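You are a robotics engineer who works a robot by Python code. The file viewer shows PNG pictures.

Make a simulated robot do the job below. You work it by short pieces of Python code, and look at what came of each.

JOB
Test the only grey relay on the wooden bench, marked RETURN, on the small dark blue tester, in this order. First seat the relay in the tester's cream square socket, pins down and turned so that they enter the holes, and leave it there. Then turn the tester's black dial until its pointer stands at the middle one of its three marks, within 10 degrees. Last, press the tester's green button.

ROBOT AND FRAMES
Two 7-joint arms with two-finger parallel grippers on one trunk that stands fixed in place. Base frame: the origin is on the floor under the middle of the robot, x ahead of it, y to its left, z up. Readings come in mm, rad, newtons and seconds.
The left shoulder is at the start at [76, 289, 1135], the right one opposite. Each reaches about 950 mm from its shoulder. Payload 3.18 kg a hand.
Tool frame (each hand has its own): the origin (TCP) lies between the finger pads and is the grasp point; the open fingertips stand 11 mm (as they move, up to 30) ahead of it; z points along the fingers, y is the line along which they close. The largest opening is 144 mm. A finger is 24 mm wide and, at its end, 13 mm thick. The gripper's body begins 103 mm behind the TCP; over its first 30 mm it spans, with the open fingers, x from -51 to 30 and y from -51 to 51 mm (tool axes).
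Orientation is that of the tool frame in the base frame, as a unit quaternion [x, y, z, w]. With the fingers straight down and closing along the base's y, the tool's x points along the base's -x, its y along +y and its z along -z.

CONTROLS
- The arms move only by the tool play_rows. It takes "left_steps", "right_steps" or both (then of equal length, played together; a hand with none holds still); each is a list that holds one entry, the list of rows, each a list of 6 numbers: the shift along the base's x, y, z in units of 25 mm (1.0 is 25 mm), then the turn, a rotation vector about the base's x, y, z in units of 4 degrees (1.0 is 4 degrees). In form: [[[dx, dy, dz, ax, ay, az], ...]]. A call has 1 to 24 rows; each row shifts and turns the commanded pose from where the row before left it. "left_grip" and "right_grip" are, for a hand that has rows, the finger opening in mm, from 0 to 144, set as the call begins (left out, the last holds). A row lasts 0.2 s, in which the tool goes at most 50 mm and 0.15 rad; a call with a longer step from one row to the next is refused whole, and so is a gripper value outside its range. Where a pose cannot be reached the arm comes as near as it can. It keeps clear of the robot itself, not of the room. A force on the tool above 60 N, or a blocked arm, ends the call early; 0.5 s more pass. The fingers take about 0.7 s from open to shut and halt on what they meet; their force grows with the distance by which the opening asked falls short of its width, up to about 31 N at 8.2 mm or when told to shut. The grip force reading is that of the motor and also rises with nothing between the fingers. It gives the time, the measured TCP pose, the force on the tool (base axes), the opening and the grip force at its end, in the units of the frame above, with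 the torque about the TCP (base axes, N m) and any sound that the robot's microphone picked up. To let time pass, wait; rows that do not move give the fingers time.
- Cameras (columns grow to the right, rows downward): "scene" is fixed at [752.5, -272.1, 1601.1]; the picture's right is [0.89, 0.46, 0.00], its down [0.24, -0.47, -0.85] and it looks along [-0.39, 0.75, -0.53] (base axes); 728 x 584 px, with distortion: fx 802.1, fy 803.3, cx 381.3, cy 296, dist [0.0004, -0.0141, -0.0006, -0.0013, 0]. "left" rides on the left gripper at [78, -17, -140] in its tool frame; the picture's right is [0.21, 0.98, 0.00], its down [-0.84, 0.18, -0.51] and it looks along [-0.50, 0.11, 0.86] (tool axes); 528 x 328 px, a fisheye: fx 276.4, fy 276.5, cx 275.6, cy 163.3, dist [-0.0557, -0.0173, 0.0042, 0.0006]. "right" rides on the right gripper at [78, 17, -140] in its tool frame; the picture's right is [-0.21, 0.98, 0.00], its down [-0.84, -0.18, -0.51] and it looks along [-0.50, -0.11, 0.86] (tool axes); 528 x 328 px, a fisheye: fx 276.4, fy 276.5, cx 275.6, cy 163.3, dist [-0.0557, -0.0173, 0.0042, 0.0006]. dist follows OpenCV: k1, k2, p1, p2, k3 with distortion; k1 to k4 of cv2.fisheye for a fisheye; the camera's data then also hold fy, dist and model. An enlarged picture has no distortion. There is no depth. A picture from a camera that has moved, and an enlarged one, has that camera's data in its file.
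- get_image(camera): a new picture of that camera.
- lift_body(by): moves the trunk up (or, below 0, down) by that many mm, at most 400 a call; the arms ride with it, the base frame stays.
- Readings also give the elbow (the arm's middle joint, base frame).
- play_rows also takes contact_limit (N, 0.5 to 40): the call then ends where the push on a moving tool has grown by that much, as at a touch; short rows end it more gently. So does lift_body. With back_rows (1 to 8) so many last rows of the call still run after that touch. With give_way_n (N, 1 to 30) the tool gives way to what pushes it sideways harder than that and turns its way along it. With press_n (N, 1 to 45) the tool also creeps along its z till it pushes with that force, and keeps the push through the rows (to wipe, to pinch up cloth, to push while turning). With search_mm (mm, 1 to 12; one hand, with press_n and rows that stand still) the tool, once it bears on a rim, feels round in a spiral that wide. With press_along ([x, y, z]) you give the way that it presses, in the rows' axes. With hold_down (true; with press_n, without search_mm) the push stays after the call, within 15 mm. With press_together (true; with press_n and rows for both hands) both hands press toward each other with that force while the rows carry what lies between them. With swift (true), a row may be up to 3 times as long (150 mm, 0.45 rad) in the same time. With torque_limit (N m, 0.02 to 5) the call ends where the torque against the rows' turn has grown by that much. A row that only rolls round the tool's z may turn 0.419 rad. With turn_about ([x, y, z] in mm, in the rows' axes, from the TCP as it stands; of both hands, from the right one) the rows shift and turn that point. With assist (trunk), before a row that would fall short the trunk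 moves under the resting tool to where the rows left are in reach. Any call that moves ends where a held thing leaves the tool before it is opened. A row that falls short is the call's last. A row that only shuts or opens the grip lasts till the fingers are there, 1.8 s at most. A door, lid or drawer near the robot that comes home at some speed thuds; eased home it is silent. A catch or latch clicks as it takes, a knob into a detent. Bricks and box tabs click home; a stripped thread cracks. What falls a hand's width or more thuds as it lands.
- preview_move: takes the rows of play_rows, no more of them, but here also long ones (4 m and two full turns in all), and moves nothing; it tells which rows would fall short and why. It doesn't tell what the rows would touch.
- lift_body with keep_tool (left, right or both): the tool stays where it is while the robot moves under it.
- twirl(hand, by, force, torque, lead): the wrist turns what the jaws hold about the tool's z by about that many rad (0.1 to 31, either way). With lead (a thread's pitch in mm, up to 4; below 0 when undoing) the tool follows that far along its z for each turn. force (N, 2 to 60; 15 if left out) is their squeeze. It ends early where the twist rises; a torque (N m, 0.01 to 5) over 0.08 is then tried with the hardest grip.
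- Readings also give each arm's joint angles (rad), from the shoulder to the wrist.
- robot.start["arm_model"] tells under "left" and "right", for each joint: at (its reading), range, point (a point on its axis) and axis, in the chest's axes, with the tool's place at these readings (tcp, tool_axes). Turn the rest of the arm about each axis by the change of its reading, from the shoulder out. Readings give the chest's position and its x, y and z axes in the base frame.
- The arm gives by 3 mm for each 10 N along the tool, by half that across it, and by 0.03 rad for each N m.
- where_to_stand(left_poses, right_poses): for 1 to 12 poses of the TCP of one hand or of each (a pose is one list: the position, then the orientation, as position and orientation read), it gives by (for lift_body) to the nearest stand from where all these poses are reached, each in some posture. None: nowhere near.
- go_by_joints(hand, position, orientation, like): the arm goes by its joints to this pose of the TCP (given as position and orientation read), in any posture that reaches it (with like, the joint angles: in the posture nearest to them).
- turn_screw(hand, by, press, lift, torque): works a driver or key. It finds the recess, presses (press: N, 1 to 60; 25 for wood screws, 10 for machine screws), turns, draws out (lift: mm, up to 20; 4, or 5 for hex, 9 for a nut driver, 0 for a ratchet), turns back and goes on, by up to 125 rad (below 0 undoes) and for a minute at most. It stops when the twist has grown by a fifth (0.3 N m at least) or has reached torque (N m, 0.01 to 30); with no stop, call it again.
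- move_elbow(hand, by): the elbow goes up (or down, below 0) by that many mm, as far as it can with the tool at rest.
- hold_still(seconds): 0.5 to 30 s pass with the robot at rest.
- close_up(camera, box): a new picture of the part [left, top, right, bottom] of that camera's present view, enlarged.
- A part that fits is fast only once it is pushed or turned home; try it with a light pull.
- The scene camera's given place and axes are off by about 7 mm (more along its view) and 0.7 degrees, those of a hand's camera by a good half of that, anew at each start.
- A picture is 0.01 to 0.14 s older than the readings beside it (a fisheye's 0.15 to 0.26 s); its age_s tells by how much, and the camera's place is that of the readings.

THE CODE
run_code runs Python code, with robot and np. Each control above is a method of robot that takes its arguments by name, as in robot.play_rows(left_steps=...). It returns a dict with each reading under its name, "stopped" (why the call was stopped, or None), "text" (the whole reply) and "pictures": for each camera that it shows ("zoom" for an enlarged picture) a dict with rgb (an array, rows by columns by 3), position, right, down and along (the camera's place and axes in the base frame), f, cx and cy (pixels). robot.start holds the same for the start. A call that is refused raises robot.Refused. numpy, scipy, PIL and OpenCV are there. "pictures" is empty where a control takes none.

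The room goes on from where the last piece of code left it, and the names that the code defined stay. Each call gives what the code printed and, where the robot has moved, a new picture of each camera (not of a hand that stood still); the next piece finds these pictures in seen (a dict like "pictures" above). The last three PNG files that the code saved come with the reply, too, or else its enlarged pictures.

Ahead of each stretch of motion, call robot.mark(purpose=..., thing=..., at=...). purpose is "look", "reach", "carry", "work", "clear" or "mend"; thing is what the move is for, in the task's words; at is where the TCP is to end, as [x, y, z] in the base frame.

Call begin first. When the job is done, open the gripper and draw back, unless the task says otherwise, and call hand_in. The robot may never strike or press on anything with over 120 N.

Request:
begin()

```text
The code runs in /workdir/runs/start0.
time_s: 0.0
left_position: [234.7, 249.5, 1252.7]
left_orientation: [-0.001, 1.0, -0.001, 0.0]
left_contact_force: [-0.2, 0.0, 0.1]
left_ft_torque: [-0.01, 0.0, 0.02]
left_gripper_width: 143.7
left_grasp_force: 0.2
left_joint angles: [2.452, 0.827, -1.079, 2.105, -1.656, 2.745, -2.621]
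left_elbow: [261.6, 538.3, 1330.7]
right_position: [341.0, 32.8, 1199.1]
right_orientation: [0.0, 1.0, 0.0, 0.0]
right_contact_force: [0.1, 1.2, 0.6]
right_ft_torque: [-0.01, -0.02, 0.04]
right_gripper_width: 143.5
right_grasp_force: 0.1
right_joint angles: [2.386, 0.101, -1.365, 1.646, -1.613, 2.169, -2.217]
right_elbow: [355.1, -296.3, 1370.4]
trunk travel left (down, up): [-218.0, 152.0]
chest position: [57.0, 0.2, 1139.6]
chest axes: [[0.9919, 0.0, -0.1269], [0.0, 1.0, 0.0], [0.1269, 0.0, 0.9919]]
at 0 s; pictures: scene, right, left
```

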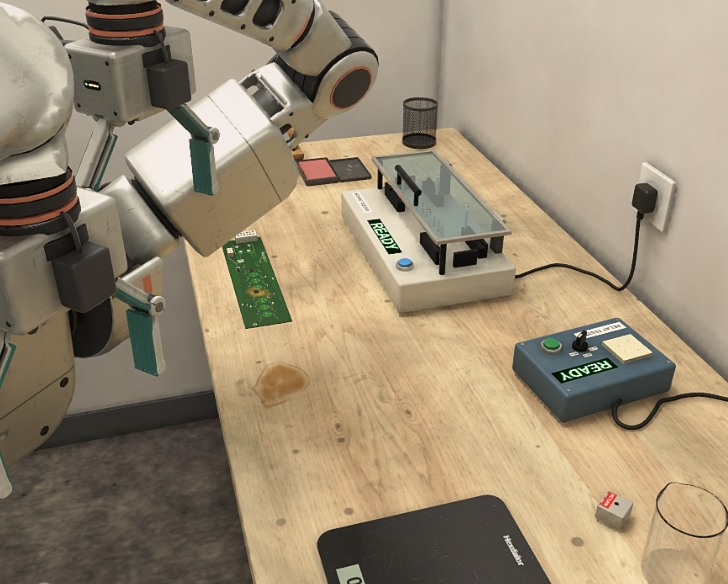

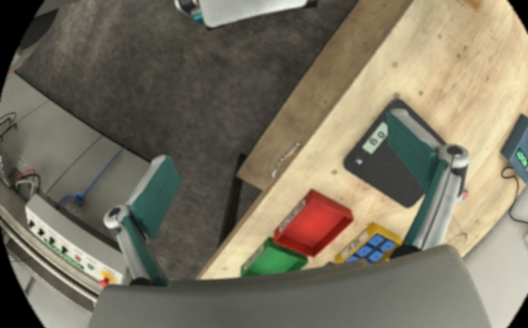

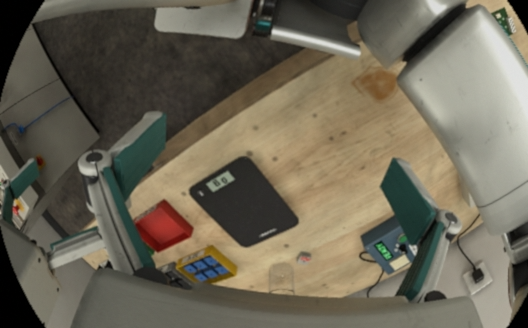

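```python
import json
s=robot.start
print(s.keys())
for k,v in s['pictures'].items():
    print(k,{a:(b if a!='rgb' else b.shape) for a,b in v.items()})
print(s['arm_model'])
a=robot.close_up(camera='scene',box=[500,300,700,440])
b=robot.close_up(camera='scene',box=[570,470,660,550])
print(a['text'])
print({a:(b if a!='rgb' else b.shape) for a,b in b['pictures']['zoom'].items()})
```

```text
dict_keys(['stopped', 'text', 'time_s', 'left_position', 'left_orientation', 'left_contact_force', 'left_ft_torque', 'left_gripper_width', 'left_grasp_force', 'left_joint angles', 'left_elbow', 'right_position', 'right_orientation', 'right_contact_force', 'right_ft_torque', 'right_gripper_width', 'right_grasp_force', 'right_joint angles', 'right_elbow', 'trunk travel left (down, up)', 'chest position', 'chest axes', 'pictures', 'arm_model'])
scene {'position': array([ 752.5, -272.1, 1601.1]), 'right': array([0.8877, 0.4604, 0.    ]), 'down': array([ 0.2439, -0.4702, -0.8482]), 'along': array([-0.3905,  0.753 , -0.5297]), 'f': 802.1, 'cx': 381.3, 'cy': 296.0, 'fy': 803.3, 'dist': array([ 0.0004, -0.0141, -0.0006, -0.0013,  0.    ]), 'model': 'radial', 'age_s': 0.124, 'rgb': (584, 728, 3)}
right {'position': array([ 262.2,   48.5, 1339.3]), 'right': array([2.068e-01, 9.784e-01, 1.000e-04]), 'down': array([ 0.8437, -0.1784,  0.5063]), 'along': array([ 0.4954, -0.1045, -0.8623]), 'f': 276.4, 'cx': 275.6, 'cy': 163.3, 'fy': 276.5, 'dist': array([-0.0557, -0.0173,  0.0042,  0.0006]), 'model': 'fisheye', 'age_s': 0.17, 'rgb': (328, 528, 3)}
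left {'position': array([ 155.4,  233. , 1391.4]), 'right': array([-0.2095,  0.9778, -0.0028]), 'down': array([0.8432, 0.1822, 0.5058]), 'along': array([ 0.4951,  0.1036, -0.8626]), 'f': 276.4, 'cx': 275.6, 'cy': 163.3, 'fy': 276.5, 'dist': array([-0.0557, -0.0173,  0.0042,  0.0006]), 'model': 'fisheye', 'age_s': 0.243, 'rgb': (328, 528, 3)}
{'left': {'at': [2.45236, 0.82746, -1.07792, 2.10434, -1.65579, 2.74558, -2.62148], 'range': [[-1.15192, 2.96706], [-0.40143, 2.56563], [-2.56563, 2.56563], [0.03491, 2.51327], [-2.86234, 2.86234], [-2.86234, 2.86234], [-3.00197, 3.00197]], 'point': [[20.0, 215.6, 0.0], [20.0, 288.6, 0.0], [67.0, 369.0, 57.0], [178.1, 537.9, 215.2], [171.3, 452.8, 287.6], [130.6, 250.0, 384.6], [137.6, 249.8, 330.0]], 'axis': [[0.0, -1.0, 0.0], [-0.7718, 0.0, 0.6359], [-0.4304, -0.7362, -0.5223], [0.9014, -0.3202, -0.2915], [0.1781, 0.8878, -0.4243], [0.3633, 0.7528, 0.5489], [-0.1262, 0.002, 0.992]], 'slides': [False, False, False, False, False, False, False], 'tcp': [162.3, 249.4, 135.6], 'tool_axes': [[-0.992, -0.001, -0.1262], [-0.0007, 1.0, -0.0021], [0.1262, -0.002, -0.992]]}, 'right': {'at': [2.38499, 0.10123, -1.36467, 1.64567, -1.61234, 2.16979, -2.21622], 'range': [[-1.15192, 2.96706], [-0.40143, 2.56563], [-2.56563, 2.56563], [0.03491, 2.51327], [-2.86234, 2.86234], [-2.86234, 2.86234], [-3.00197, 3.00197]], 'point': [[20.0, -215.6, 0.0], [20.0, -288.6, 0.0], [94.6, -299.6, 79.0], [266.1, -294.9, 270.0], [273.0, -190.5, 310.0], [242.9, 33.1, 346.0], [249.8, 33.1, 291.4]], 'axis': [[0.0, -1.0, 0.0], [0.7272, 0.0, -0.6865], [0.6829, -0.101, 0.7235], [-0.726, -0.2036, 0.6569], [-0.1318, 0.9787, 0.1576], [-0.6238, 0.5209, -0.5827], [0.1252, 0.0003, -0.9921]], 'slides': [False, False, False, False, False, False, False], 'tcp': [274.3, 33.1, 97.0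], 'tool_axes': [[-0.9921, -0.0002, -0.1252], [-0.0003, 1.0, 0.0003], [0.1252, 0.0003, -0.9921]]}}
3.63 times; it has an f, cx and cy of its own
{'position': array([ 752.5, -272.1, 1601.1]), 'right': array([0.8877, 0.4604, 0.    ]), 'down': array([ 0.2439, -0.4702, -0.8482]), 'along': array([-0.3905,  0.753 , -0.5297]), 'f': 5808.5, 'cx': -1332.3, 'cy': -1259.7, 'age_s': 0.124, 'rgb': (581, 728, 3)}
at 0 s; pictures: 002_zoom.png, 003_zoom.png
```

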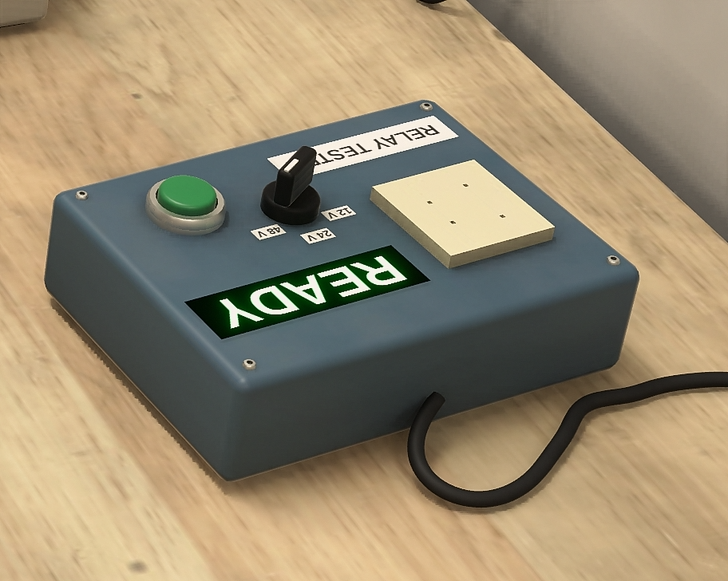

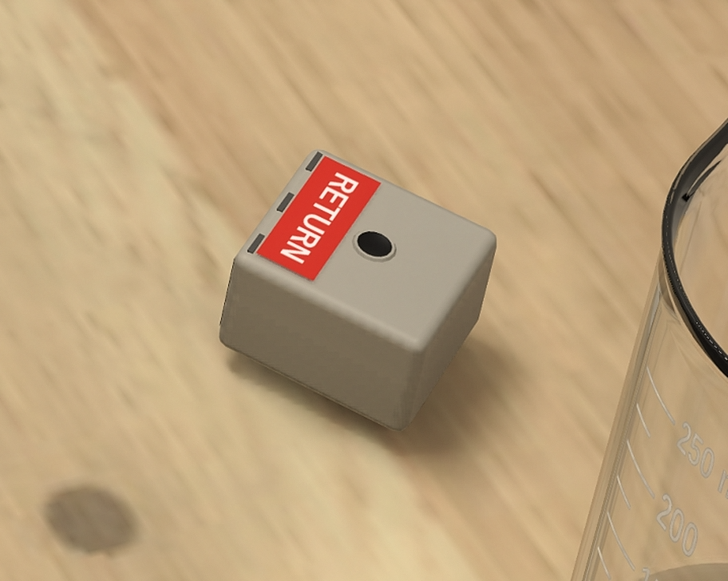

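```python
Z={}
Z['sock']=robot.close_up(camera='scene',box=[595,320,665,376])['pictures']['zoom']
Z['dial']=robot.close_up(camera='scene',box=[535,315,605,371])['pictures']['zoom']
Z['L']=robot.close_up(camera='left',box=[255,195,445,313])['pictures']['zoom']
Z['tester']=a['pictures']['zoom'];Z['relay']=b['pictures']['zoom']
for k,v in Z.items():
    print(k,{a:(b if a!='rgb' else b.shape) for a,b in v.items()})
```

```text
sock {'position': array([ 752.5, -272.1, 1601.1]), 'right': array([0.8877, 0.4604, 0.    ]), 'down': array([ 0.2439, -0.4702, -0.8482]), 'along': array([-0.3905,  0.753 , -0.5297]), 'f': 8312.4, 'cx': -2217.2, 'cy': -249.0, 'age_s': 0.124, 'rgb': (581, 728, 3)}
dial {'position': array([ 752.5, -272.1, 1601.1]), 'right': array([0.8877, 0.4604, 0.    ]), 'down': array([ 0.2439, -0.4702, -0.8482]), 'along': array([-0.3905,  0.753 , -0.5297]), 'f': 8316.5, 'cx': -1595.1, 'cy': -197.0, 'age_s': 0.124, 'rgb': (581, 728, 3)}
L {'position': array([ 155.4,  233. , 1391.4]), 'right': array([-0.2095,  0.9778, -0.0028]), 'down': array([0.8432, 0.1822, 0.5058]), 'along': array([ 0.4951,  0.1036, -0.8626]), 'f': 552.9, 'cx': 46.8, 'cy': 19.5, 'age_s': 0.243, 'rgb': (528, 528, 3)}
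tester {'position': array([ 752.5, -272.1, 1601.1]), 'right': array([0.8877, 0.4604, 0.    ]), 'down': array([ 0.2439, -0.4702, -0.8482]), 'along': array([-0.3905,  0.753 , -0.5297]), 'f': 2910.0, 'cx': -431.2, 'cy': 21.7, 'age_s': 0.124, 'rgb': (581, 728, 3)}
relay {'position': array([ 752.5, -272.1, 1601.1]), 'right': array([0.8877, 0.4604, 0.    ]), 'down': array([ 0.2439, -0.4702, -0.8482]), 'along': array([-0.3905,  0.753 , -0.5297]), 'f': 5808.5, 'cx': -1332.3, 'cy': -1259.7, 'age_s': 0.124, 'rgb': (581, 728, 3)}
at 0 s; pictures: 004_zoom.png, 005_zoom.png, 006_zoom.png
```

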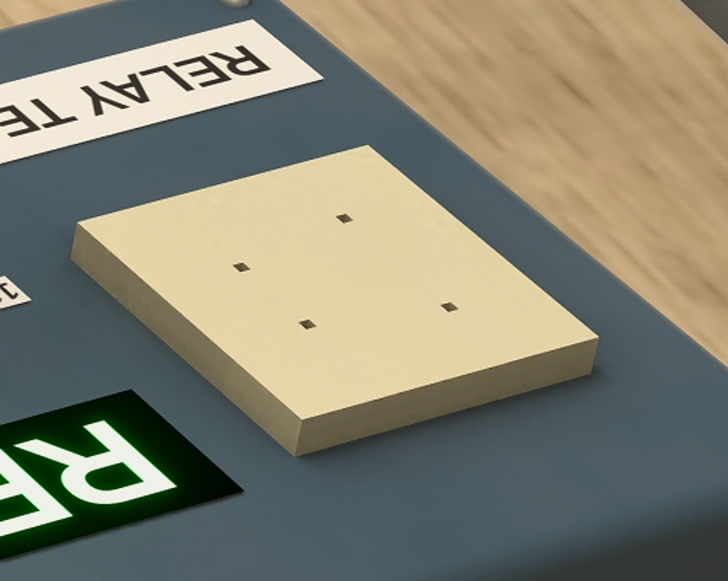

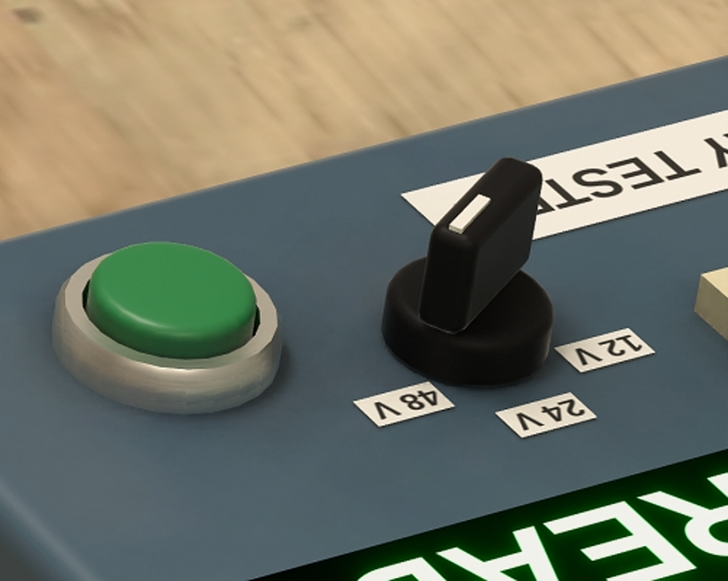

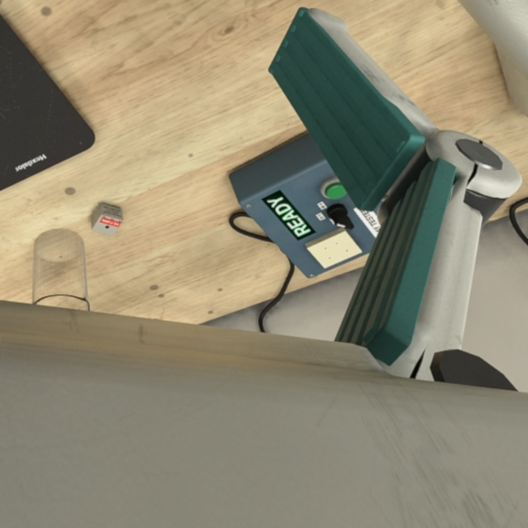

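```python
import cv2
from PIL import Image
from scipy.spatial.transform import Rotation as Rot
np.set_printoptions(precision=2,suppress=True,linewidth=160)
def Kof(p): return np.array([[p['f'],0,p['cx']],[0,p.get('fy',p['f']),p['cy']],[0,0,1.]])
def Rof(p): return np.stack([p['right'],p['down'],p['along']],1)
def ray(p,uv):
    uv=np.array(uv,float).reshape(1,1,2)
    m=p.get('model')
    if m=='fisheye': n=cv2.fisheye.undistortPoints(uv,Kof(p),np.array(p['dist'],float))[0,0]
    elif m=='radial': n=cv2.undistortPoints(uv,Kof(p),np.array(p['dist'],float))[0,0]
    else: n=(uv[0,0]-[p['cx'],p['cy']])/p['f']
    d=Rof(p)@np.array([n[0],n[1],1.]); return np.array(p['position'],float),d/np.linalg.norm(d)
def proj(p,X):
    X=np.atleast_2d(np.array(X,float)); c=(X-p['position'])@Rof(p)
    m=p.get('model')
    if m=='fisheye': return cv2.fisheye.projectPoints(c.reshape(-1,1,3),np.zeros(3),np.zeros(3),Kof(p),np.array(p['dist'],float))[0].reshape(-1,2)
    if m=='radial': return cv2.projectPoints(c.reshape(-1,1,3),np.zeros(3),np.zeros(3),Kof(p),np.array(p['dist'],float))[0].reshape(-1,2)
    return c[:,:2]/c[:,2:]*p['f']+[p['cx'],p['cy']]
def onz(p,uv,z):
    o,d=ray(p,uv); return o+d*(z-o[2])/d[2]
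def tri(*obs):
    A=np.zeros((3,3));B=np.zeros(3);rs=[]
    for p,uv in obs:
        o,d=ray(p,uv);M=np.eye(3)-np.outer(d,d);A+=M;B+=M@o;rs.append((o,M))
    X=np.linalg.solve(A,B); return X,[round(float(np.linalg.norm(M@(X-o))),2) for o,M in rs]
Z['Lrel']=robot.close_up(camera='left',box=[282,236,326,280])['pictures']['zoom']
Z['Ltes']=robot.close_up(camera='left',box=[355,215,425,285])['pictures']['zoom']
Z['R']=robot.close_up(camera='right',box=[440,170,490,220])['pictures']['zoom']
print('relay',tri((Z['relay'],(374,243)),(Z['L'],(107,227))))
print('sock',tri((Z['sock'],(301,420)),(Z['L'],(307,248))))
print('sock',tri((Z['sock'],(598,338)),(Z['L'],(325,268))))
print('sock',tri((Z['sock'],(369,145)),(Z['L'],(362,251))))
print('btn',tri((Z['dial'],(172,290)),(Z['L'],(336,191))))
```

```text
relay (array([693.66, 420.98, 928.63]), [3.65, 3.65])
sock (array([643.31, 650.28, 959.47]), [3.12, 3.12])
sock (array([673.64, 688.32, 958.72]), [3.58, 3.58])
sock (array([636.61, 718.89, 958.  ]), [2.65, 2.65])
btn (array([545.83, 637.6 , 962.96]), [1.71, 1.71])
at 0 s; pictures: 007_zoom.png, 008_zoom.png, 009_zoom.png
```

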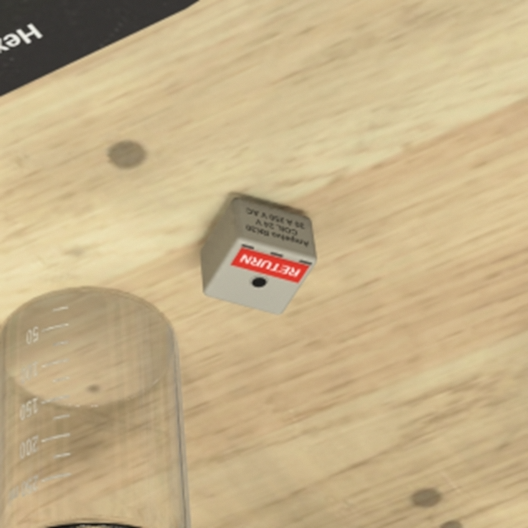

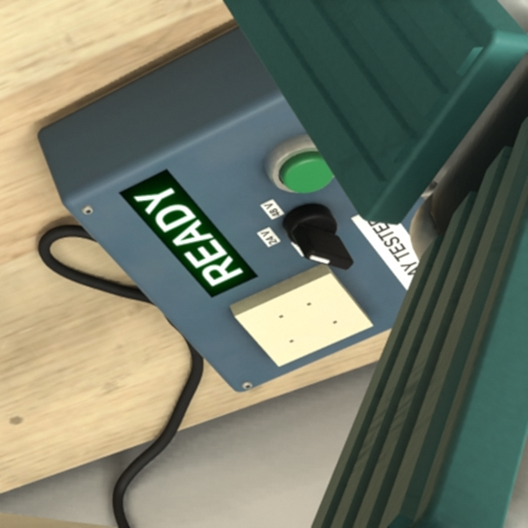

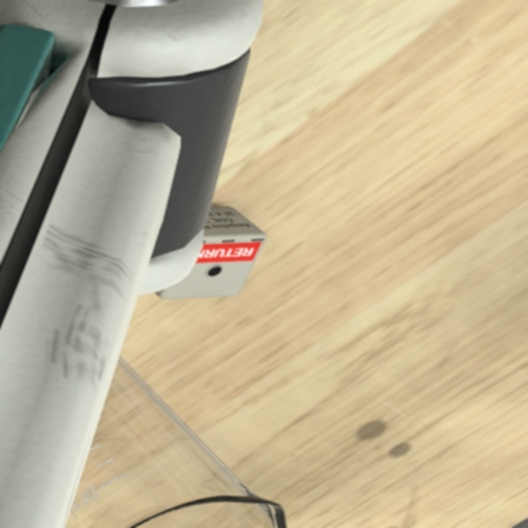

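```python
def show(name,img,scale=1,pts=None,crop=None):
    im=np.array(img).copy()
    ox=oy=0
    if crop: ox,oy=crop[:2]; im=im[crop[1]:crop[3],crop[0]:crop[2]]
    im=cv2.resize(im,None,fx=scale,fy=scale,interpolation=cv2.INTER_CUBIC)
    if pts is not None:
        for q in pts:
            x,y=(q[0]-ox+.5)*scale-.5,(q[1]-oy+.5)*scale-.5
            cv2.drawMarker(im,(int(round(x)),int(round(y))),(255,0,255),cv2.MARKER_CROSS,9,1)
    Image.fromarray(im).save(name)
sc=[(301,420),(598,338),(369,145),(78,222)]
lc=[(235,316),(279,366),(373,324),(331,275)]
for p,q in zip(sc,lc): print('corner',tri((Z['sock'],p),(Z['Ltes'],q)),onz(Z['sock'],p,958),onz(Z['Ltes'],q,958))
sh=[(307.5,324.5),(449,307),(344.5,218.5),(241,267.5)]
lh=[(281,316.5),(291.5,341),(335,322),(309.5,304)]
C=np.array([onz(Z['sock'],p,958) for p in sc]);H=np.array([onz(Z['sock'],p,958) for p in sh])
c=C.mean(0);ex=(C[1]-C[0]+C[2]-C[3])/2;ey=(C[3]-C[0]+C[2]-C[1])/2
print(c,np.linalg.norm(ex),np.linalg.norm(ey),np.degrees(np.arctan2(ex[1],ex[0])),np.degrees(np.arctan2(ey[1],ey[0])))
ex/=np.linalg.norm(ex);ey/=np.linalg.norm(ey)
print((H-c)@np.stack([ex,ey],1))
rs=[(317,148),(497,234),(419,352),(232,259)]
rl=[(317,260),(281,314),(203,293),(240,241)]
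for p,q in zip(rs,rl): print('relay',tri((Z['relay'],p),(Z['Lrel'],q)),onz(Z['relay'],p,929),onz(Z['Lrel'],q,929))
for P,pp in ((Z['relay'],rs),(Z['Lrel'],rl)):
    Q=np.array([onz(P,p,929) for p in pp])
    for i in range(4):
        d=Q[(i+1)%4]-Q[i];print(np.linalg.norm(d).round(1),np.degrees(np.arctan2(d[1],d[0])).round(1))
print('dot',tri((Z['relay'],(374,243)),(Z['Lrel'],(259,282.5)),(Z['R'],(214,270.5))))
print('knot',tri((Z['relay'],(90,518)),(Z['Lrel'],(126,154))))
print('dial',tri((Z['dial'],(469,213)),(Z['Ltes'],(317,259))))
S=s['pictures']
Z['beak']=robot.close_up(camera='scene',box=[578,464,728,584])['pictures']['zoom']
Z['relay2']=robot.close_up(camera='scene',box=[588,488,644,533])['pictures']['zoom']
```

```text
corner (array([643.29, 650.37, 959.37]), [3.09, 3.09]) [642.86 647.04 958.  ] [648.25 655.87 958.  ]
corner (array([673.63, 687.88, 958.74]), [3.35, 3.35]) [673.27 683.09 958.  ] [678.39 693.42 958.  ]
corner (array([636.64, 718.72, 958.12]), [2.66, 2.66]) [636.55 714.1  958.  ] [639.65 722.77 958.  ]
corner (array([606.53, 680.26, 959.96]), [3.0, 3.0]) [606.05 677.9  958.  ] [611.69 686.54 958.  ]
[639.68 680.53 958.  ] 47.24958205735087 48.05106860007175 49.864068773311956 139.92080679760056
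[[ -9.76  -6.98]
 [  9.93 -10.89]
 [  9.8   11.05]
 [ -9.94   7.02]]
relay (array([680.59, 438.65, 926.7 ]), [3.43, 3.43]) [679.98 431.55 929.  ] [681.68 440.94 929.  ]
relay (array([710.03, 433.78, 926.68]), [3.71, 3.71]) [709.17 426.3  929.  ] [711.43 436.34 929.  ]
relay (array([704.96, 404.  , 926.8 ]), [3.81, 3.81]) [704.03 396.74 929.  ] [706.57 406.69 929.  ]
relay (array([675.04, 409.07, 927.75]), [4.14, 4.14]) [674.1  402.31 929.  ] [678.04 412.46 929.  ]
29.7 -10.2
30.0 -99.9
30.4 169.5
29.8 78.6
30.1 -8.8
30.0 -99.3
29.1 168.6
28.7 82.7
dot (array([693.24, 421.62, 926.64]), [2.63, 4.9, 2.47])
knot (array([666.71, 368.24, 905.49]), [3.33, 3.33])
dial (array([580.06, 651.64, 978.09]), [2.06, 2.06])
at 0 s; pictures: 010_zoom.png, 011_zoom.png
```

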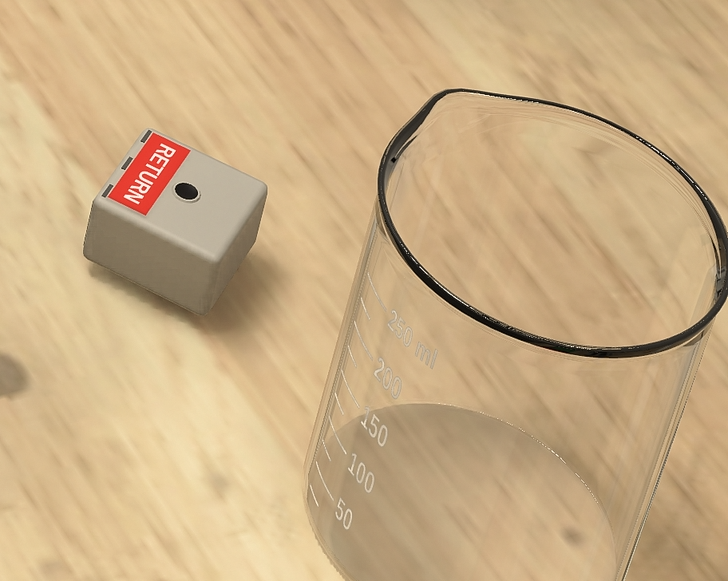

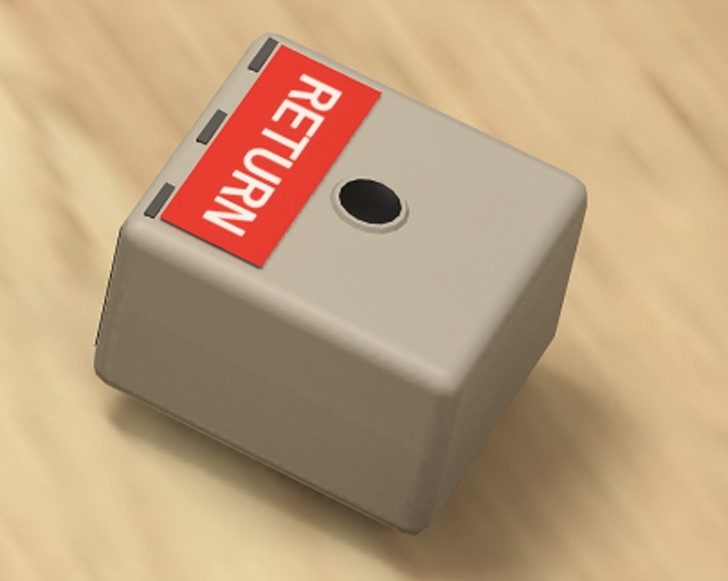

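```python
Z['Lrel2']=robot.close_up(camera='left',box=[292,245,316,269])['pictures']['zoom']
show('a.png',Z['Lrel2']['rgb'],2)
im=Z['relay2']['rgb'].astype(float)
im=np.clip((im/255)**0.6*300-30,0,255).astype(np.uint8)
show('b.png',im,2,crop=(60,300,620,581))
# relay body height from its vertical edge
T=onz(Z['relay2'],(447,385),927)
for h in (18,19,20,21,22,23,24): print(h,proj(Z['relay2'],T-[0,0,h]))
# beaker
for z in (895,900,905): print('base far edge',onz(Z['beak'],(440,402),z),'left',onz(Z['beak'],(305,495),z))
for z in (985,995,1005): print('rim',onz(Z['beak'],(380,180),z),onz(Z['beak'],(728,265),z),onz(Z['beak'],(555,225),z),onz(Z['beak'],(445,92),z))
print('tester bottom',tri((Z['tester'],(228,481)),(Z['Ltes'],(39,130))))
print('screw',tri((Z['tester'],(249,362)),(Z['Ltes'],(88,211))),tri((Z['tester'],(613,259)),(Z['Ltes'],(248,386))))
for uv in [(126,154),(426,498),(93,388)]:
    print(onz(Z['Lrel'],uv,900),proj(S['scene'],onz(Z['Lrel'],uv,900)))
show('c.png',S['left']['rgb'],2)
```

```text
18 [[413.82 531.11]]
19 [[411.99 539.15]]
20 [[410.16 547.18]]
21 [[408.34 555.2 ]]
22 [[406.52 563.21]]
23 [[404.7  571.21]]
24 [[402.88 579.2 ]]
base far edge [756.99 412.32 895.  ] left [735.12 371.5  895.  ]
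base far edge [756.95 407.48 900.  ] left [735.25 366.95 900.  ]
base far edge [756.92 402.63 905.  ] left [735.37 362.39 905.  ]
rim [733.75 380.42 985.  ] [802.84 389.56 985.  ] [769.02 384.42 985.  ] [741.19 413.36 985.  ]
rim [734.05 369.83 995.  ] [802.02 378.82 995.  ] [768.76 373.76 995.  ] [741.37 402.23 995.  ]
rim [ 734.36  359.24 1005.  ] [ 801.21  368.08 1005.  ] [ 768.49  363.1  1005.  ] [ 741.56  391.1  1005.  ]
tester bottom (array([595.33, 548.98, 908.49]), [2.53, 2.53])
screw (array([594.35, 557.66, 956.45]), [2.51, 2.51]) (array([696.63, 684.6 , 954.16]), [3.55, 3.55])
[675.89 372.72 900.  ] [[587.85 542.68]]
[841.64 536.31 900.  ] [[762.95 496.14]]
[803.25 389.74 900.  ] [[710.23 574.77]]
at 0 s; pictures: a.png, b.png, c.png
```

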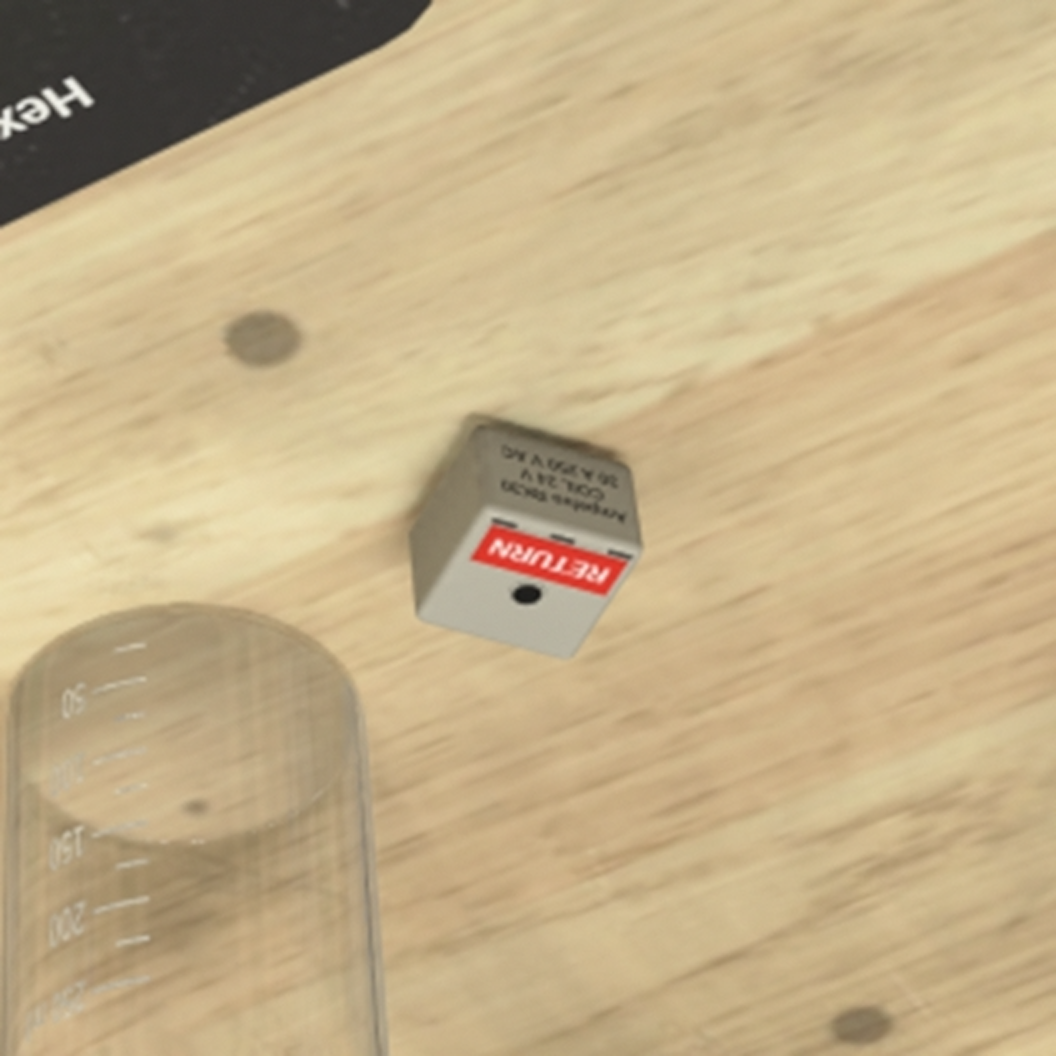

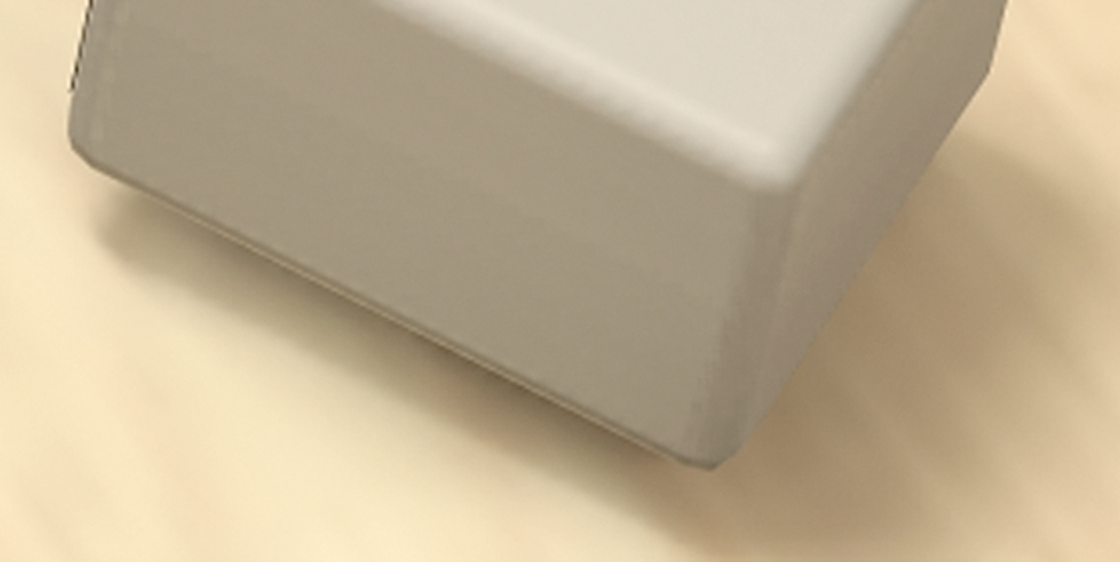

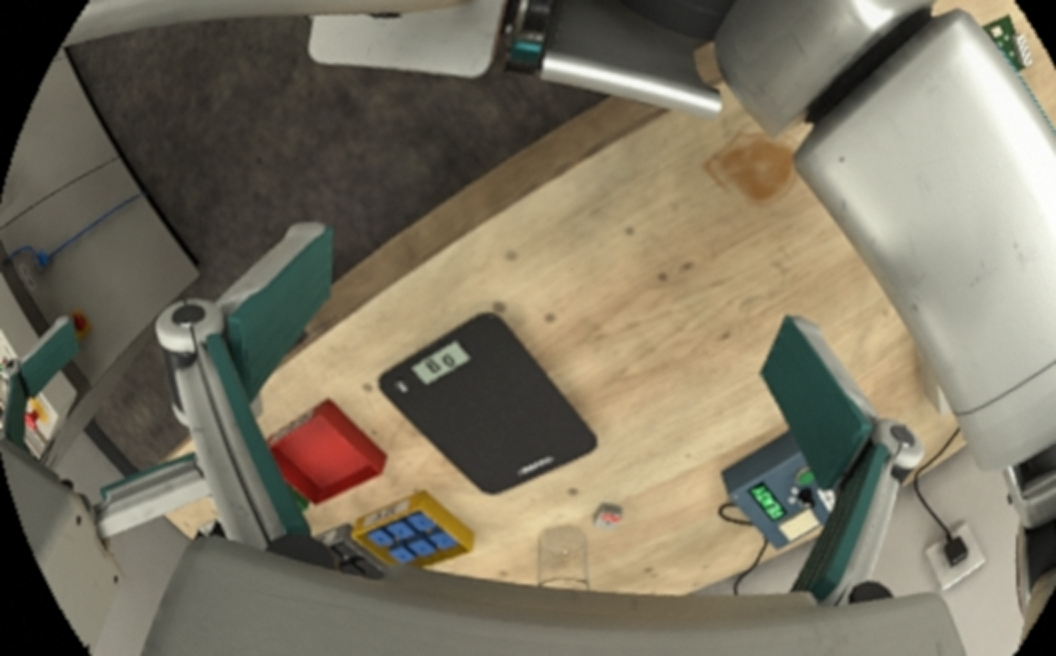

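```python
R0=Rot.from_quat([0,1,0,0])
def yawR(d): return Rot.from_euler('z',d,degrees=True)*R0
cur={'p':np.array(s['left_position'],float),'R':Rot.from_quat(s['left_orientation'])}
def rows_from(poses,p0=None,R_0=None):
    p=cur['p'] if p0 is None else p0; R=cur['R'] if R_0 is None else R_0; out=[]
    for q,Q in poses:
        out.append([float(x) for x in list((np.array(q)-p)/25)+list(np.degrees((Q*R.inv()).as_rotvec())/4)]); p=np.array(q);R=Q
    return out
def ease(n): 
    t=np.arange(1,n+1)/n; return t*t*(3-2*t)
def bez(P,t):
    P=[np.array(x,float) for x in P]
    while len(P)>1: P=[(1-t)*a+t*b for a,b in zip(P[:-1],P[1:])]
    return P[0]
def path(p1,R1,n,via=(),p0=None,R_0=None):
    p0=cur['p'] if p0 is None else p0; R_0=cur['R'] if R_0 is None else R_0
    rv=(R1*R_0.inv()).as_rotvec()
    return [(bez([p0,*via,p1],t),Rot.from_rotvec(rv*t)*R_0) for t in ease(n)]
last={}
def rep(r):
    global last; last=r
    R=Rot.from_quat(r['left_orientation'])
    print('t',r['time_s'],'stopped',r['stopped'],'pos',r['left_position'],'rot',(R*R0.inv()).as_euler('zyx',degrees=True),'F',r['left_contact_force'],'T',r['left_ft_torque'],'w',r['left_gripper_width'],'g',r['left_grasp_force'])
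    print(' q',r.get('left_joint angles'),'elbow',r.get('left_elbow'))
def play(poses,**kw):
    r=robot.play_rows(left_steps=[rows_from(poses)],**kw)
    if r['stopped'] or kw.get('press_n') or kw.get('give_way_n'):
        cur['p']=np.array(r['left_position'],float);cur['R']=Rot.from_quat(r['left_orientation'])
    else:
        cur['p']=np.array(poses[-1][0],float);cur['R']=poses[-1][1]
    rep(r);return r
P1=path([692,423,1000],yawR(-9.5),18,via=[[640,410,1130]])
rw=rows_from(P1);print(np.abs(np.linalg.norm(np.array(rw)[:,:3],axis=1)).max()*25)
print(robot.preview_move(left_steps=[rw])['text'])
for y in (-40,50,140,-130,-220):
    ps=[([692,423,1000],yawR(-9.5)),([692,423,940],yawR(-9.5)),([680,480,1080],yawR(-9.5)),([660,580,1080],yawR((y-9.5)/2)),([640,685,1030],yawR(y)),([640,685,990],yawR(y))]
    print(y,robot.preview_move(left_steps=[rows_from(ps)])['text'])
```

```text
53.058140527757494
left hand would fall short: row 6, 7, 8, 9, 10, 11, 12, 13, 14, 15, 16, 17, 18 (row 6: joint 1, 7 at its end (1 is at the shoulder); short by 44.0 mm and 0.017 rad; another posture of the arm reaches the last pose; with assist the robot looks for a place from which the rows are in reach)
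-40 left hand would fall short: row 1, 2, 3, 4, 5, 6 (row 1: joint 7 at its end (1 is at the shoulder); short by 321.0 mm and 0.122 rad; another posture of the arm reaches the last pose; with assist the robot looks for a place from which the rows are in reach)
50 left hand would fall short: row 1, 2, 3, 4, 5, 6 (row 1: joint 7 at its end (1 is at the shoulder); short by 321.0 mm and 0.122 rad; another posture of the arm reaches the last pose; with assist the robot looks for a place from which the rows are in reach)
140 left hand would fall short: row 1, 2, 3, 4 (row 1: joint 7 at its end (1 is at the shoulder); short by 321.0 mm and 0.122 rad; another posture of the arm reaches the last pose; with assist the robot looks for a place from which the rows are in reach)
-130 left hand would fall short: row 1, 2, 3, 4, 5, 6 (row 1: joint 7 at its end (1 is at the shoulder); short by 321.0 mm and 0.122 rad; another posture of the arm reaches the last pose; with assist the robot looks for a place from which the rows are in reach)
-220 left hand would fall short: row 1, 2, 3, 4, 5 (row 1: joint 7 at its end (1 is at the shoulder); short by 321.0 mm and 0.122 rad; another posture of the arm reaches the last pose; with assist the robot looks for a place from which the rows are in reach)
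at 0 s; pictures: scene
```

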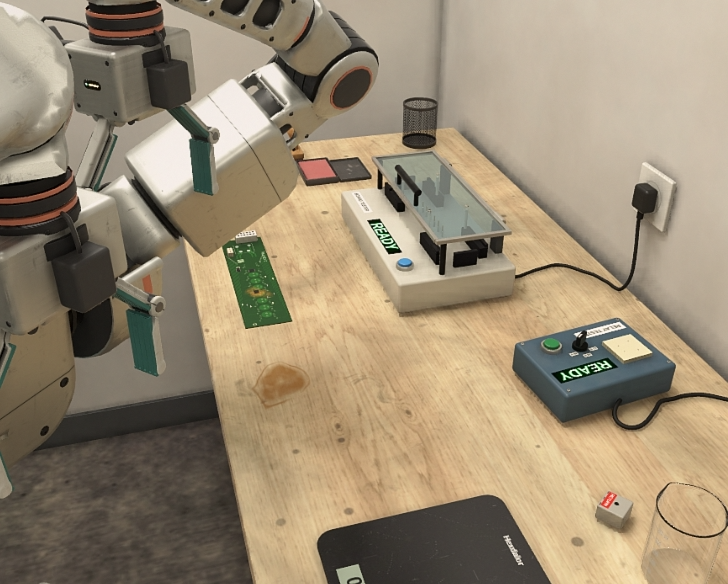

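```python
from scipy.optimize import least_squares
M=s['arm_model']['left']
def fk(q,st=None,full=False):
    st=st or s
    Cp=np.array(st['chest position']);Ca=np.array(st['chest axes']).T
    R=np.eye(3);t=np.zeros(3);pts=[]
    for i in range(7):
        p=np.array(M['point'][i]);a=np.array(M['axis'][i]);a=a/np.linalg.norm(a)
        pts.append(Cp+Ca@(R@p+t))
        Ri=Rot.from_rotvec(a*(q[i]-M['at'][i])).as_matrix()
        t=t+R@(p-Ri@p);R=R@Ri
    P=Cp+Ca@(R@np.array(M['tcp'])+t);Rt=Rot.from_matrix(Ca@R@np.array(M['tool_axes']).T)
    return (P,Rt,np.array(pts)) if full else (P,Rt)
print(fk(M['at'])[0])
lo,hi=np.array(M['range']).T
def ik(p,R,q0,free7=True):
    l=lo.copy()+.02;h=hi.copy()-.02
    if free7: l[6]=-10;h[6]=10
    def f(q):
        P,Q=fk(q);return np.r_[(P-p),(Q*R.inv()).as_rotvec()*300,(q-q0)*3]
    r=least_squares(f,np.clip(q0,l+1e-6,h-1e-6),bounds=(l,h));return r.x,np.linalg.norm(r.fun[:6])
def track(poses,q):
    for p,R in poses: q,e=ik(np.array(p),R,q)
    return q,e
def ypath(p0,y0,p1,y1,n,via=()):
    return [(bez([p0,*via,p1],t),yawR(y0+(y1-y0)*t)) for t in ease(n)]
q=np.array(M['at'])
A=ypath(cur['p'],0,[692,423,1000],170.5,24,via=[[640,410,1130]])
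q1,e=track(A,q);print(q1,e,fk(q1,full=True)[2][3])
B=ypath([692,423,1000],170.5,[692,423,940],170.5,3);q2,e=track(B,q1);print(q2,e)
for y in (-40,50,140,230,320):
    q3,e=track(ypath([692,423,940],170.5,[640,685,990],y,12,via=[[692,423,1100],[640,685,1100]]),q2);print(y,q3,e,fk(q3,full=True)[2][3])
print(robot.preview_move(left_steps=[rows_from(A)])['text'])
# wall
for uv in [(455,128),(600,250),(727,366)]: print('bench back edge',onz(S['scene'],uv,905))
for uv in [(185,245),(250,580)]: print('bench front edge',onz(S['scene'],uv,905))
print('plug',tri((S['scene'],(645,196)),(S['left'],(478,275))))
print('board tester',onz(S['scene'],(400,315),905),onz(S['scene'],(513,296),905))
```

```text
[ 235.19  249.6  1253.51]
[ 1.7   0.68 -1.19  1.03 -2.71  2.44 -0.78] 0.0008502625347567927 [ 378.36  494.7  1149.  ]
[ 1.56  0.69 -1.11  1.09 -2.71  2.33 -0.7 ] 0.003764515974100907
-40 [ 1.93  0.82 -1.78  0.45 -2.19  2.1  -4.94] 0.002836970081809655 [ 342.2   533.29 1194.2 ]
50 [ 1.89  0.82 -1.61  0.45 -2.36  2.15 -3.39] 0.0030253229359538817 [ 343.06  533.79 1187.63]
140 [ 1.83  0.82 -1.39  0.45 -2.57  2.22 -1.87] 0.007078224715853028 [ 344.75  533.5  1179.5 ]
230 [ 1.77  0.81 -1.15  0.45 -2.82  2.29 -0.36] 0.009986706410982716 [ 347.82  531.51 1170.43]
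320 [ 1.77  0.8  -1.13  0.45 -2.84  2.3   1.2 ] 0.012883041701860727 [ 348.21  531.16 1169.81]
every row is in reach
bench back edge [  41.5  1493.48  905.  ]
bench back edge [ 517.88 1038.09  905.  ]
bench back edge [768.96 777.85 905.  ]
bench front edge [-158.72  708.24  905.  ]
bench front edge [375.48 156.92 905.  ]
plug (array([ 590.46,  941.7 , 1067.72]), [0.99, 0.99])
board tester [291.57 680.84 905.  ] [431.01 816.82 905.  ]
at 0 s; pictures: scene
```

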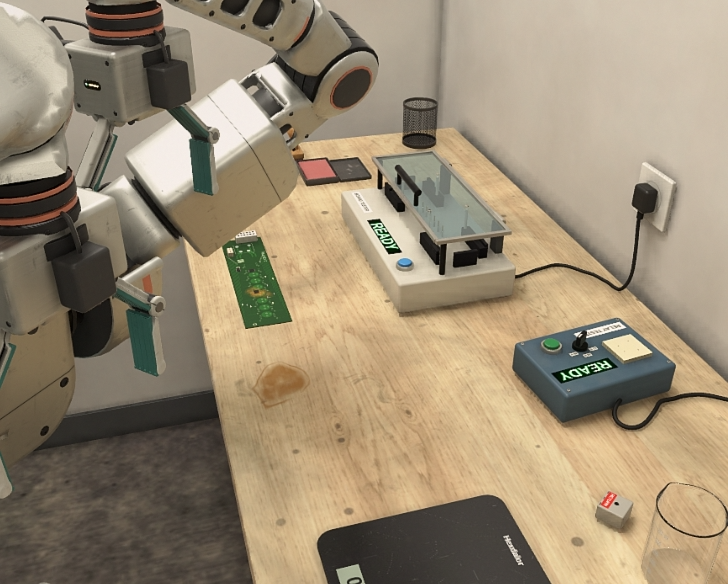

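```python
def ease(n,ramp=None):
    ramp=ramp if ramp is not None else max(1,min(3,n//3))
    i=np.arange(n)+.5;v=np.minimum(1,np.minimum(i,n-i)/ramp);return np.cumsum(v)/v.sum()
A=ypath(cur['p'],0,[692,423,1000],170.5,24,via=[[640,410,1130]])
rw=np.array(rows_from(A));print(np.linalg.norm(rw[:,:3],axis=1).max()*25,np.radians(np.linalg.norm(rw[:,3:],axis=1).max()*4))
pv=robot.preview_move(left_steps=[rw.tolist()])['text'];print(pv)
if 'every row' in pv:
    robot.mark(purpose='reach',thing='grey relay',at=[692,423,942])
    r=play(A,left_grip=56)
    Z['L1']=robot.get_image(camera='left')['pictures']['left']
    u=proj(Z['L1'],[692,423,927])[0];print(u)
    Z['L1z']=robot.close_up(camera='left',box=[int(u[0]-44),int(u[1]-44),int(u[0]+44),int(u[1]+44)])['pictures']['zoom']
    Z['S1z']=robot.close_up(camera='scene',box=[550,420,700,540])['pictures']['zoom']
    st1=r
```

```text
39.81820102957351 0.14170411307858768
every row is in reach
t 5.4 stopped None pos [693.6, 423.7, 998.0] rot [170.48  -0.25   0.21] F [-1.0, 0.6, 0.2] T [0.0, -0.03, -0.02] w 56.1 g 0.0
 q [1.833, 0.702, -1.461, 1.03, -2.389, 2.241, -0.637] elbow [372.3, 501.7, 1176.4]
[277.65 117.54]
at 5 s; pictures: scene, left, 025_zoom.png, 026_zoom.png
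```

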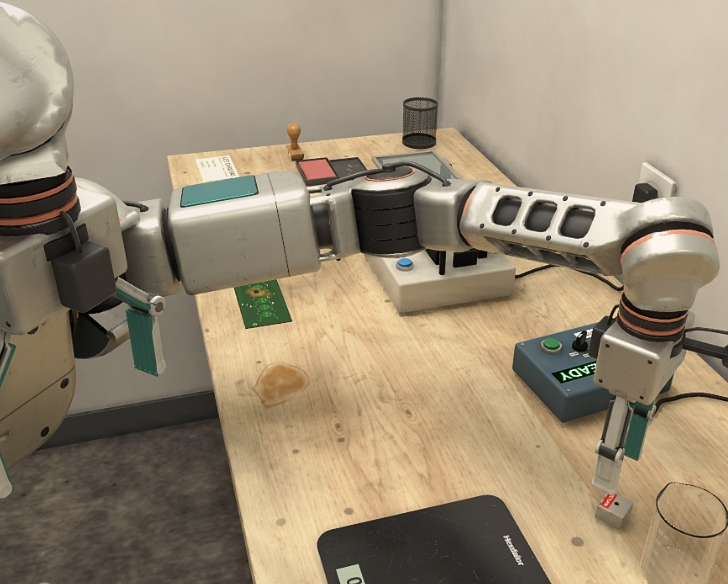

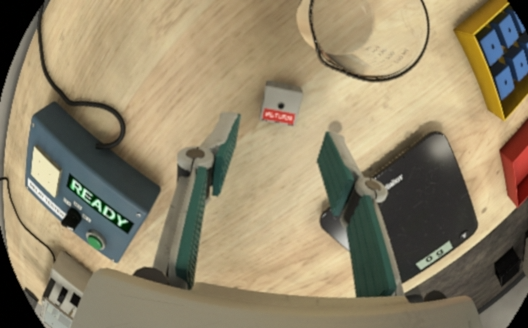

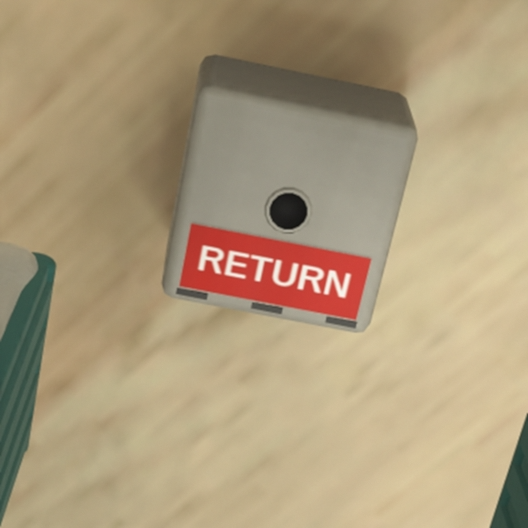

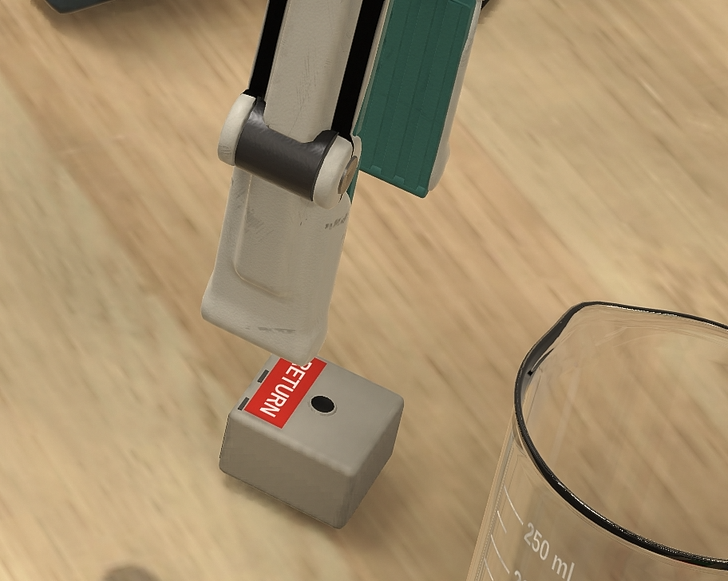

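```python
Z['L1t']=robot.close_up(camera='left',box=[20,135,110,255])['pictures']['zoom']
Z['L1f']=robot.close_up(camera='left',box=[205,75,355,225])['pictures']['zoom']
Z['L1s']=robot.close_up(camera='left',box=[22,140,72,196])['pictures']['zoom']
for k in ('L1','L1z','L1t','L1f','L1s'):
    print(k,{a:(b if a!='rgb' else b.shape) for a,b in Z[k].items()})
print('dot',tri((Z['relay'],(374,243)),(Z['Lrel'],(259,282.5)),(Z['R'],(214,270.5)),(Z['L1z'],(288,210.5))))
print('dot',tri((Z['Lrel'],(259,282.5)),(Z['L1z'],(288,210.5))))
print(st1['text'])
```

```text
L1 {'position': array([ 771.9,  427.5, 1137.2]), 'right': array([ 0.04, -1.  , -0.  ]), 'down': array([-0.86, -0.04,  0.51]), 'along': array([-0.5 , -0.02, -0.86]), 'f': 276.4, 'cx': 275.6, 'cy': 163.3, 'fy': 276.5, 'dist': array([-0.06, -0.02,  0.  ,  0.  ]), 'model': 'fisheye', 'age_s': 0.242, 'rgb': (328, 528, 3)}
L1z {'position': array([ 771.9,  427.5, 1137.2]), 'right': array([ 0.04, -1.  , -0.  ]), 'down': array([-0.86, -0.04,  0.51]), 'along': array([-0.5 , -0.02, -0.86]), 'f': 1567.4, 'cx': 255.1, 'cy': 540.5, 'age_s': 0.242, 'rgb': (528, 528, 3)}
L1t {'position': array([ 771.9,  427.5, 1137.2]), 'right': array([ 0.04, -1.  , -0.  ]), 'down': array([-0.86, -0.04,  0.51]), 'along': array([-0.5 , -0.02, -0.86]), 'f': 529.9, 'cx': 902.8, 'cy': 147.1, 'age_s': 0.242, 'rgb': (528, 528, 3)}
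L1f {'position': array([ 771.9,  427.5, 1137.2]), 'right': array([ 0.04, -1.  , -0.  ]), 'down': array([-0.86, -0.04,  0.51]), 'along': array([-0.5 , -0.02, -0.86]), 'f': 904.6, 'cx': 247.3, 'cy': 313.2, 'age_s': 0.242, 'rgb': (528, 528, 3)}
L1s {'position': array([ 771.9,  427.5, 1137.2]), 'right': array([ 0.04, -1.  , -0.  ]), 'down': array([-0.86, -0.04,  0.51]), 'along': array([-0.5 , -0.02, -0.86]), 'f': 951.6, 'cx': 1442.3, 'cy': 236.9, 'age_s': 0.242, 'rgb': (528, 528, 3)}
dot (array([696.42, 422.52, 924.01]), [4.39, 4.94, 2.87, 4.87])
dot (array([700.96, 423.  , 926.19]), [2.62, 2.62])
time_s: 5.4
left_position: [693.6, 423.7, 998.0]
left_orientation: [0.997, -0.083, 0.002, -0.002]
left_contact_force: [-1.0, 0.6, 0.2]
left_ft_torque: [0.0, -0.03, -0.02]
left_gripper_width: 56.1
left_grasp_force: 0.0
left_joint angles: [1.833, 0.702, -1.461, 1.03, -2.389, 2.241, -0.637]
left_elbow: [372.3, 501.7, 1176.4]
right_position: [341.0, 32.9, 1199.1]
right_orientation: [0.0, 1.0, 0.0, 0.0]
right_contact_force: [0.3, 0.3, -0.5]
right_ft_torque: [0.01, -0.02, 0.02]
right_gripper_width: 143.5
right_grasp_force: 0.1
right_joint angles: [2.389, 0.101, -1.363, 1.644, -1.613, 2.173, -2.218]
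right_elbow: [352.9, -292.3, 1369.2]
left joints allow a turn about the tool's z of: [2.443, -3.84]
trunk travel left (down, up): [-218.0, 152.0]
chest position: [57.1, 0.1, 1136.6]
chest axes: [[0.9916, 0.0, -0.1295], [0.0, 1.0, 0.0], [0.1295, 0.0, 0.9916]]
at 5 s; pictures: 028_zoom.png, 029_zoom.png, 030_zoom.png
```

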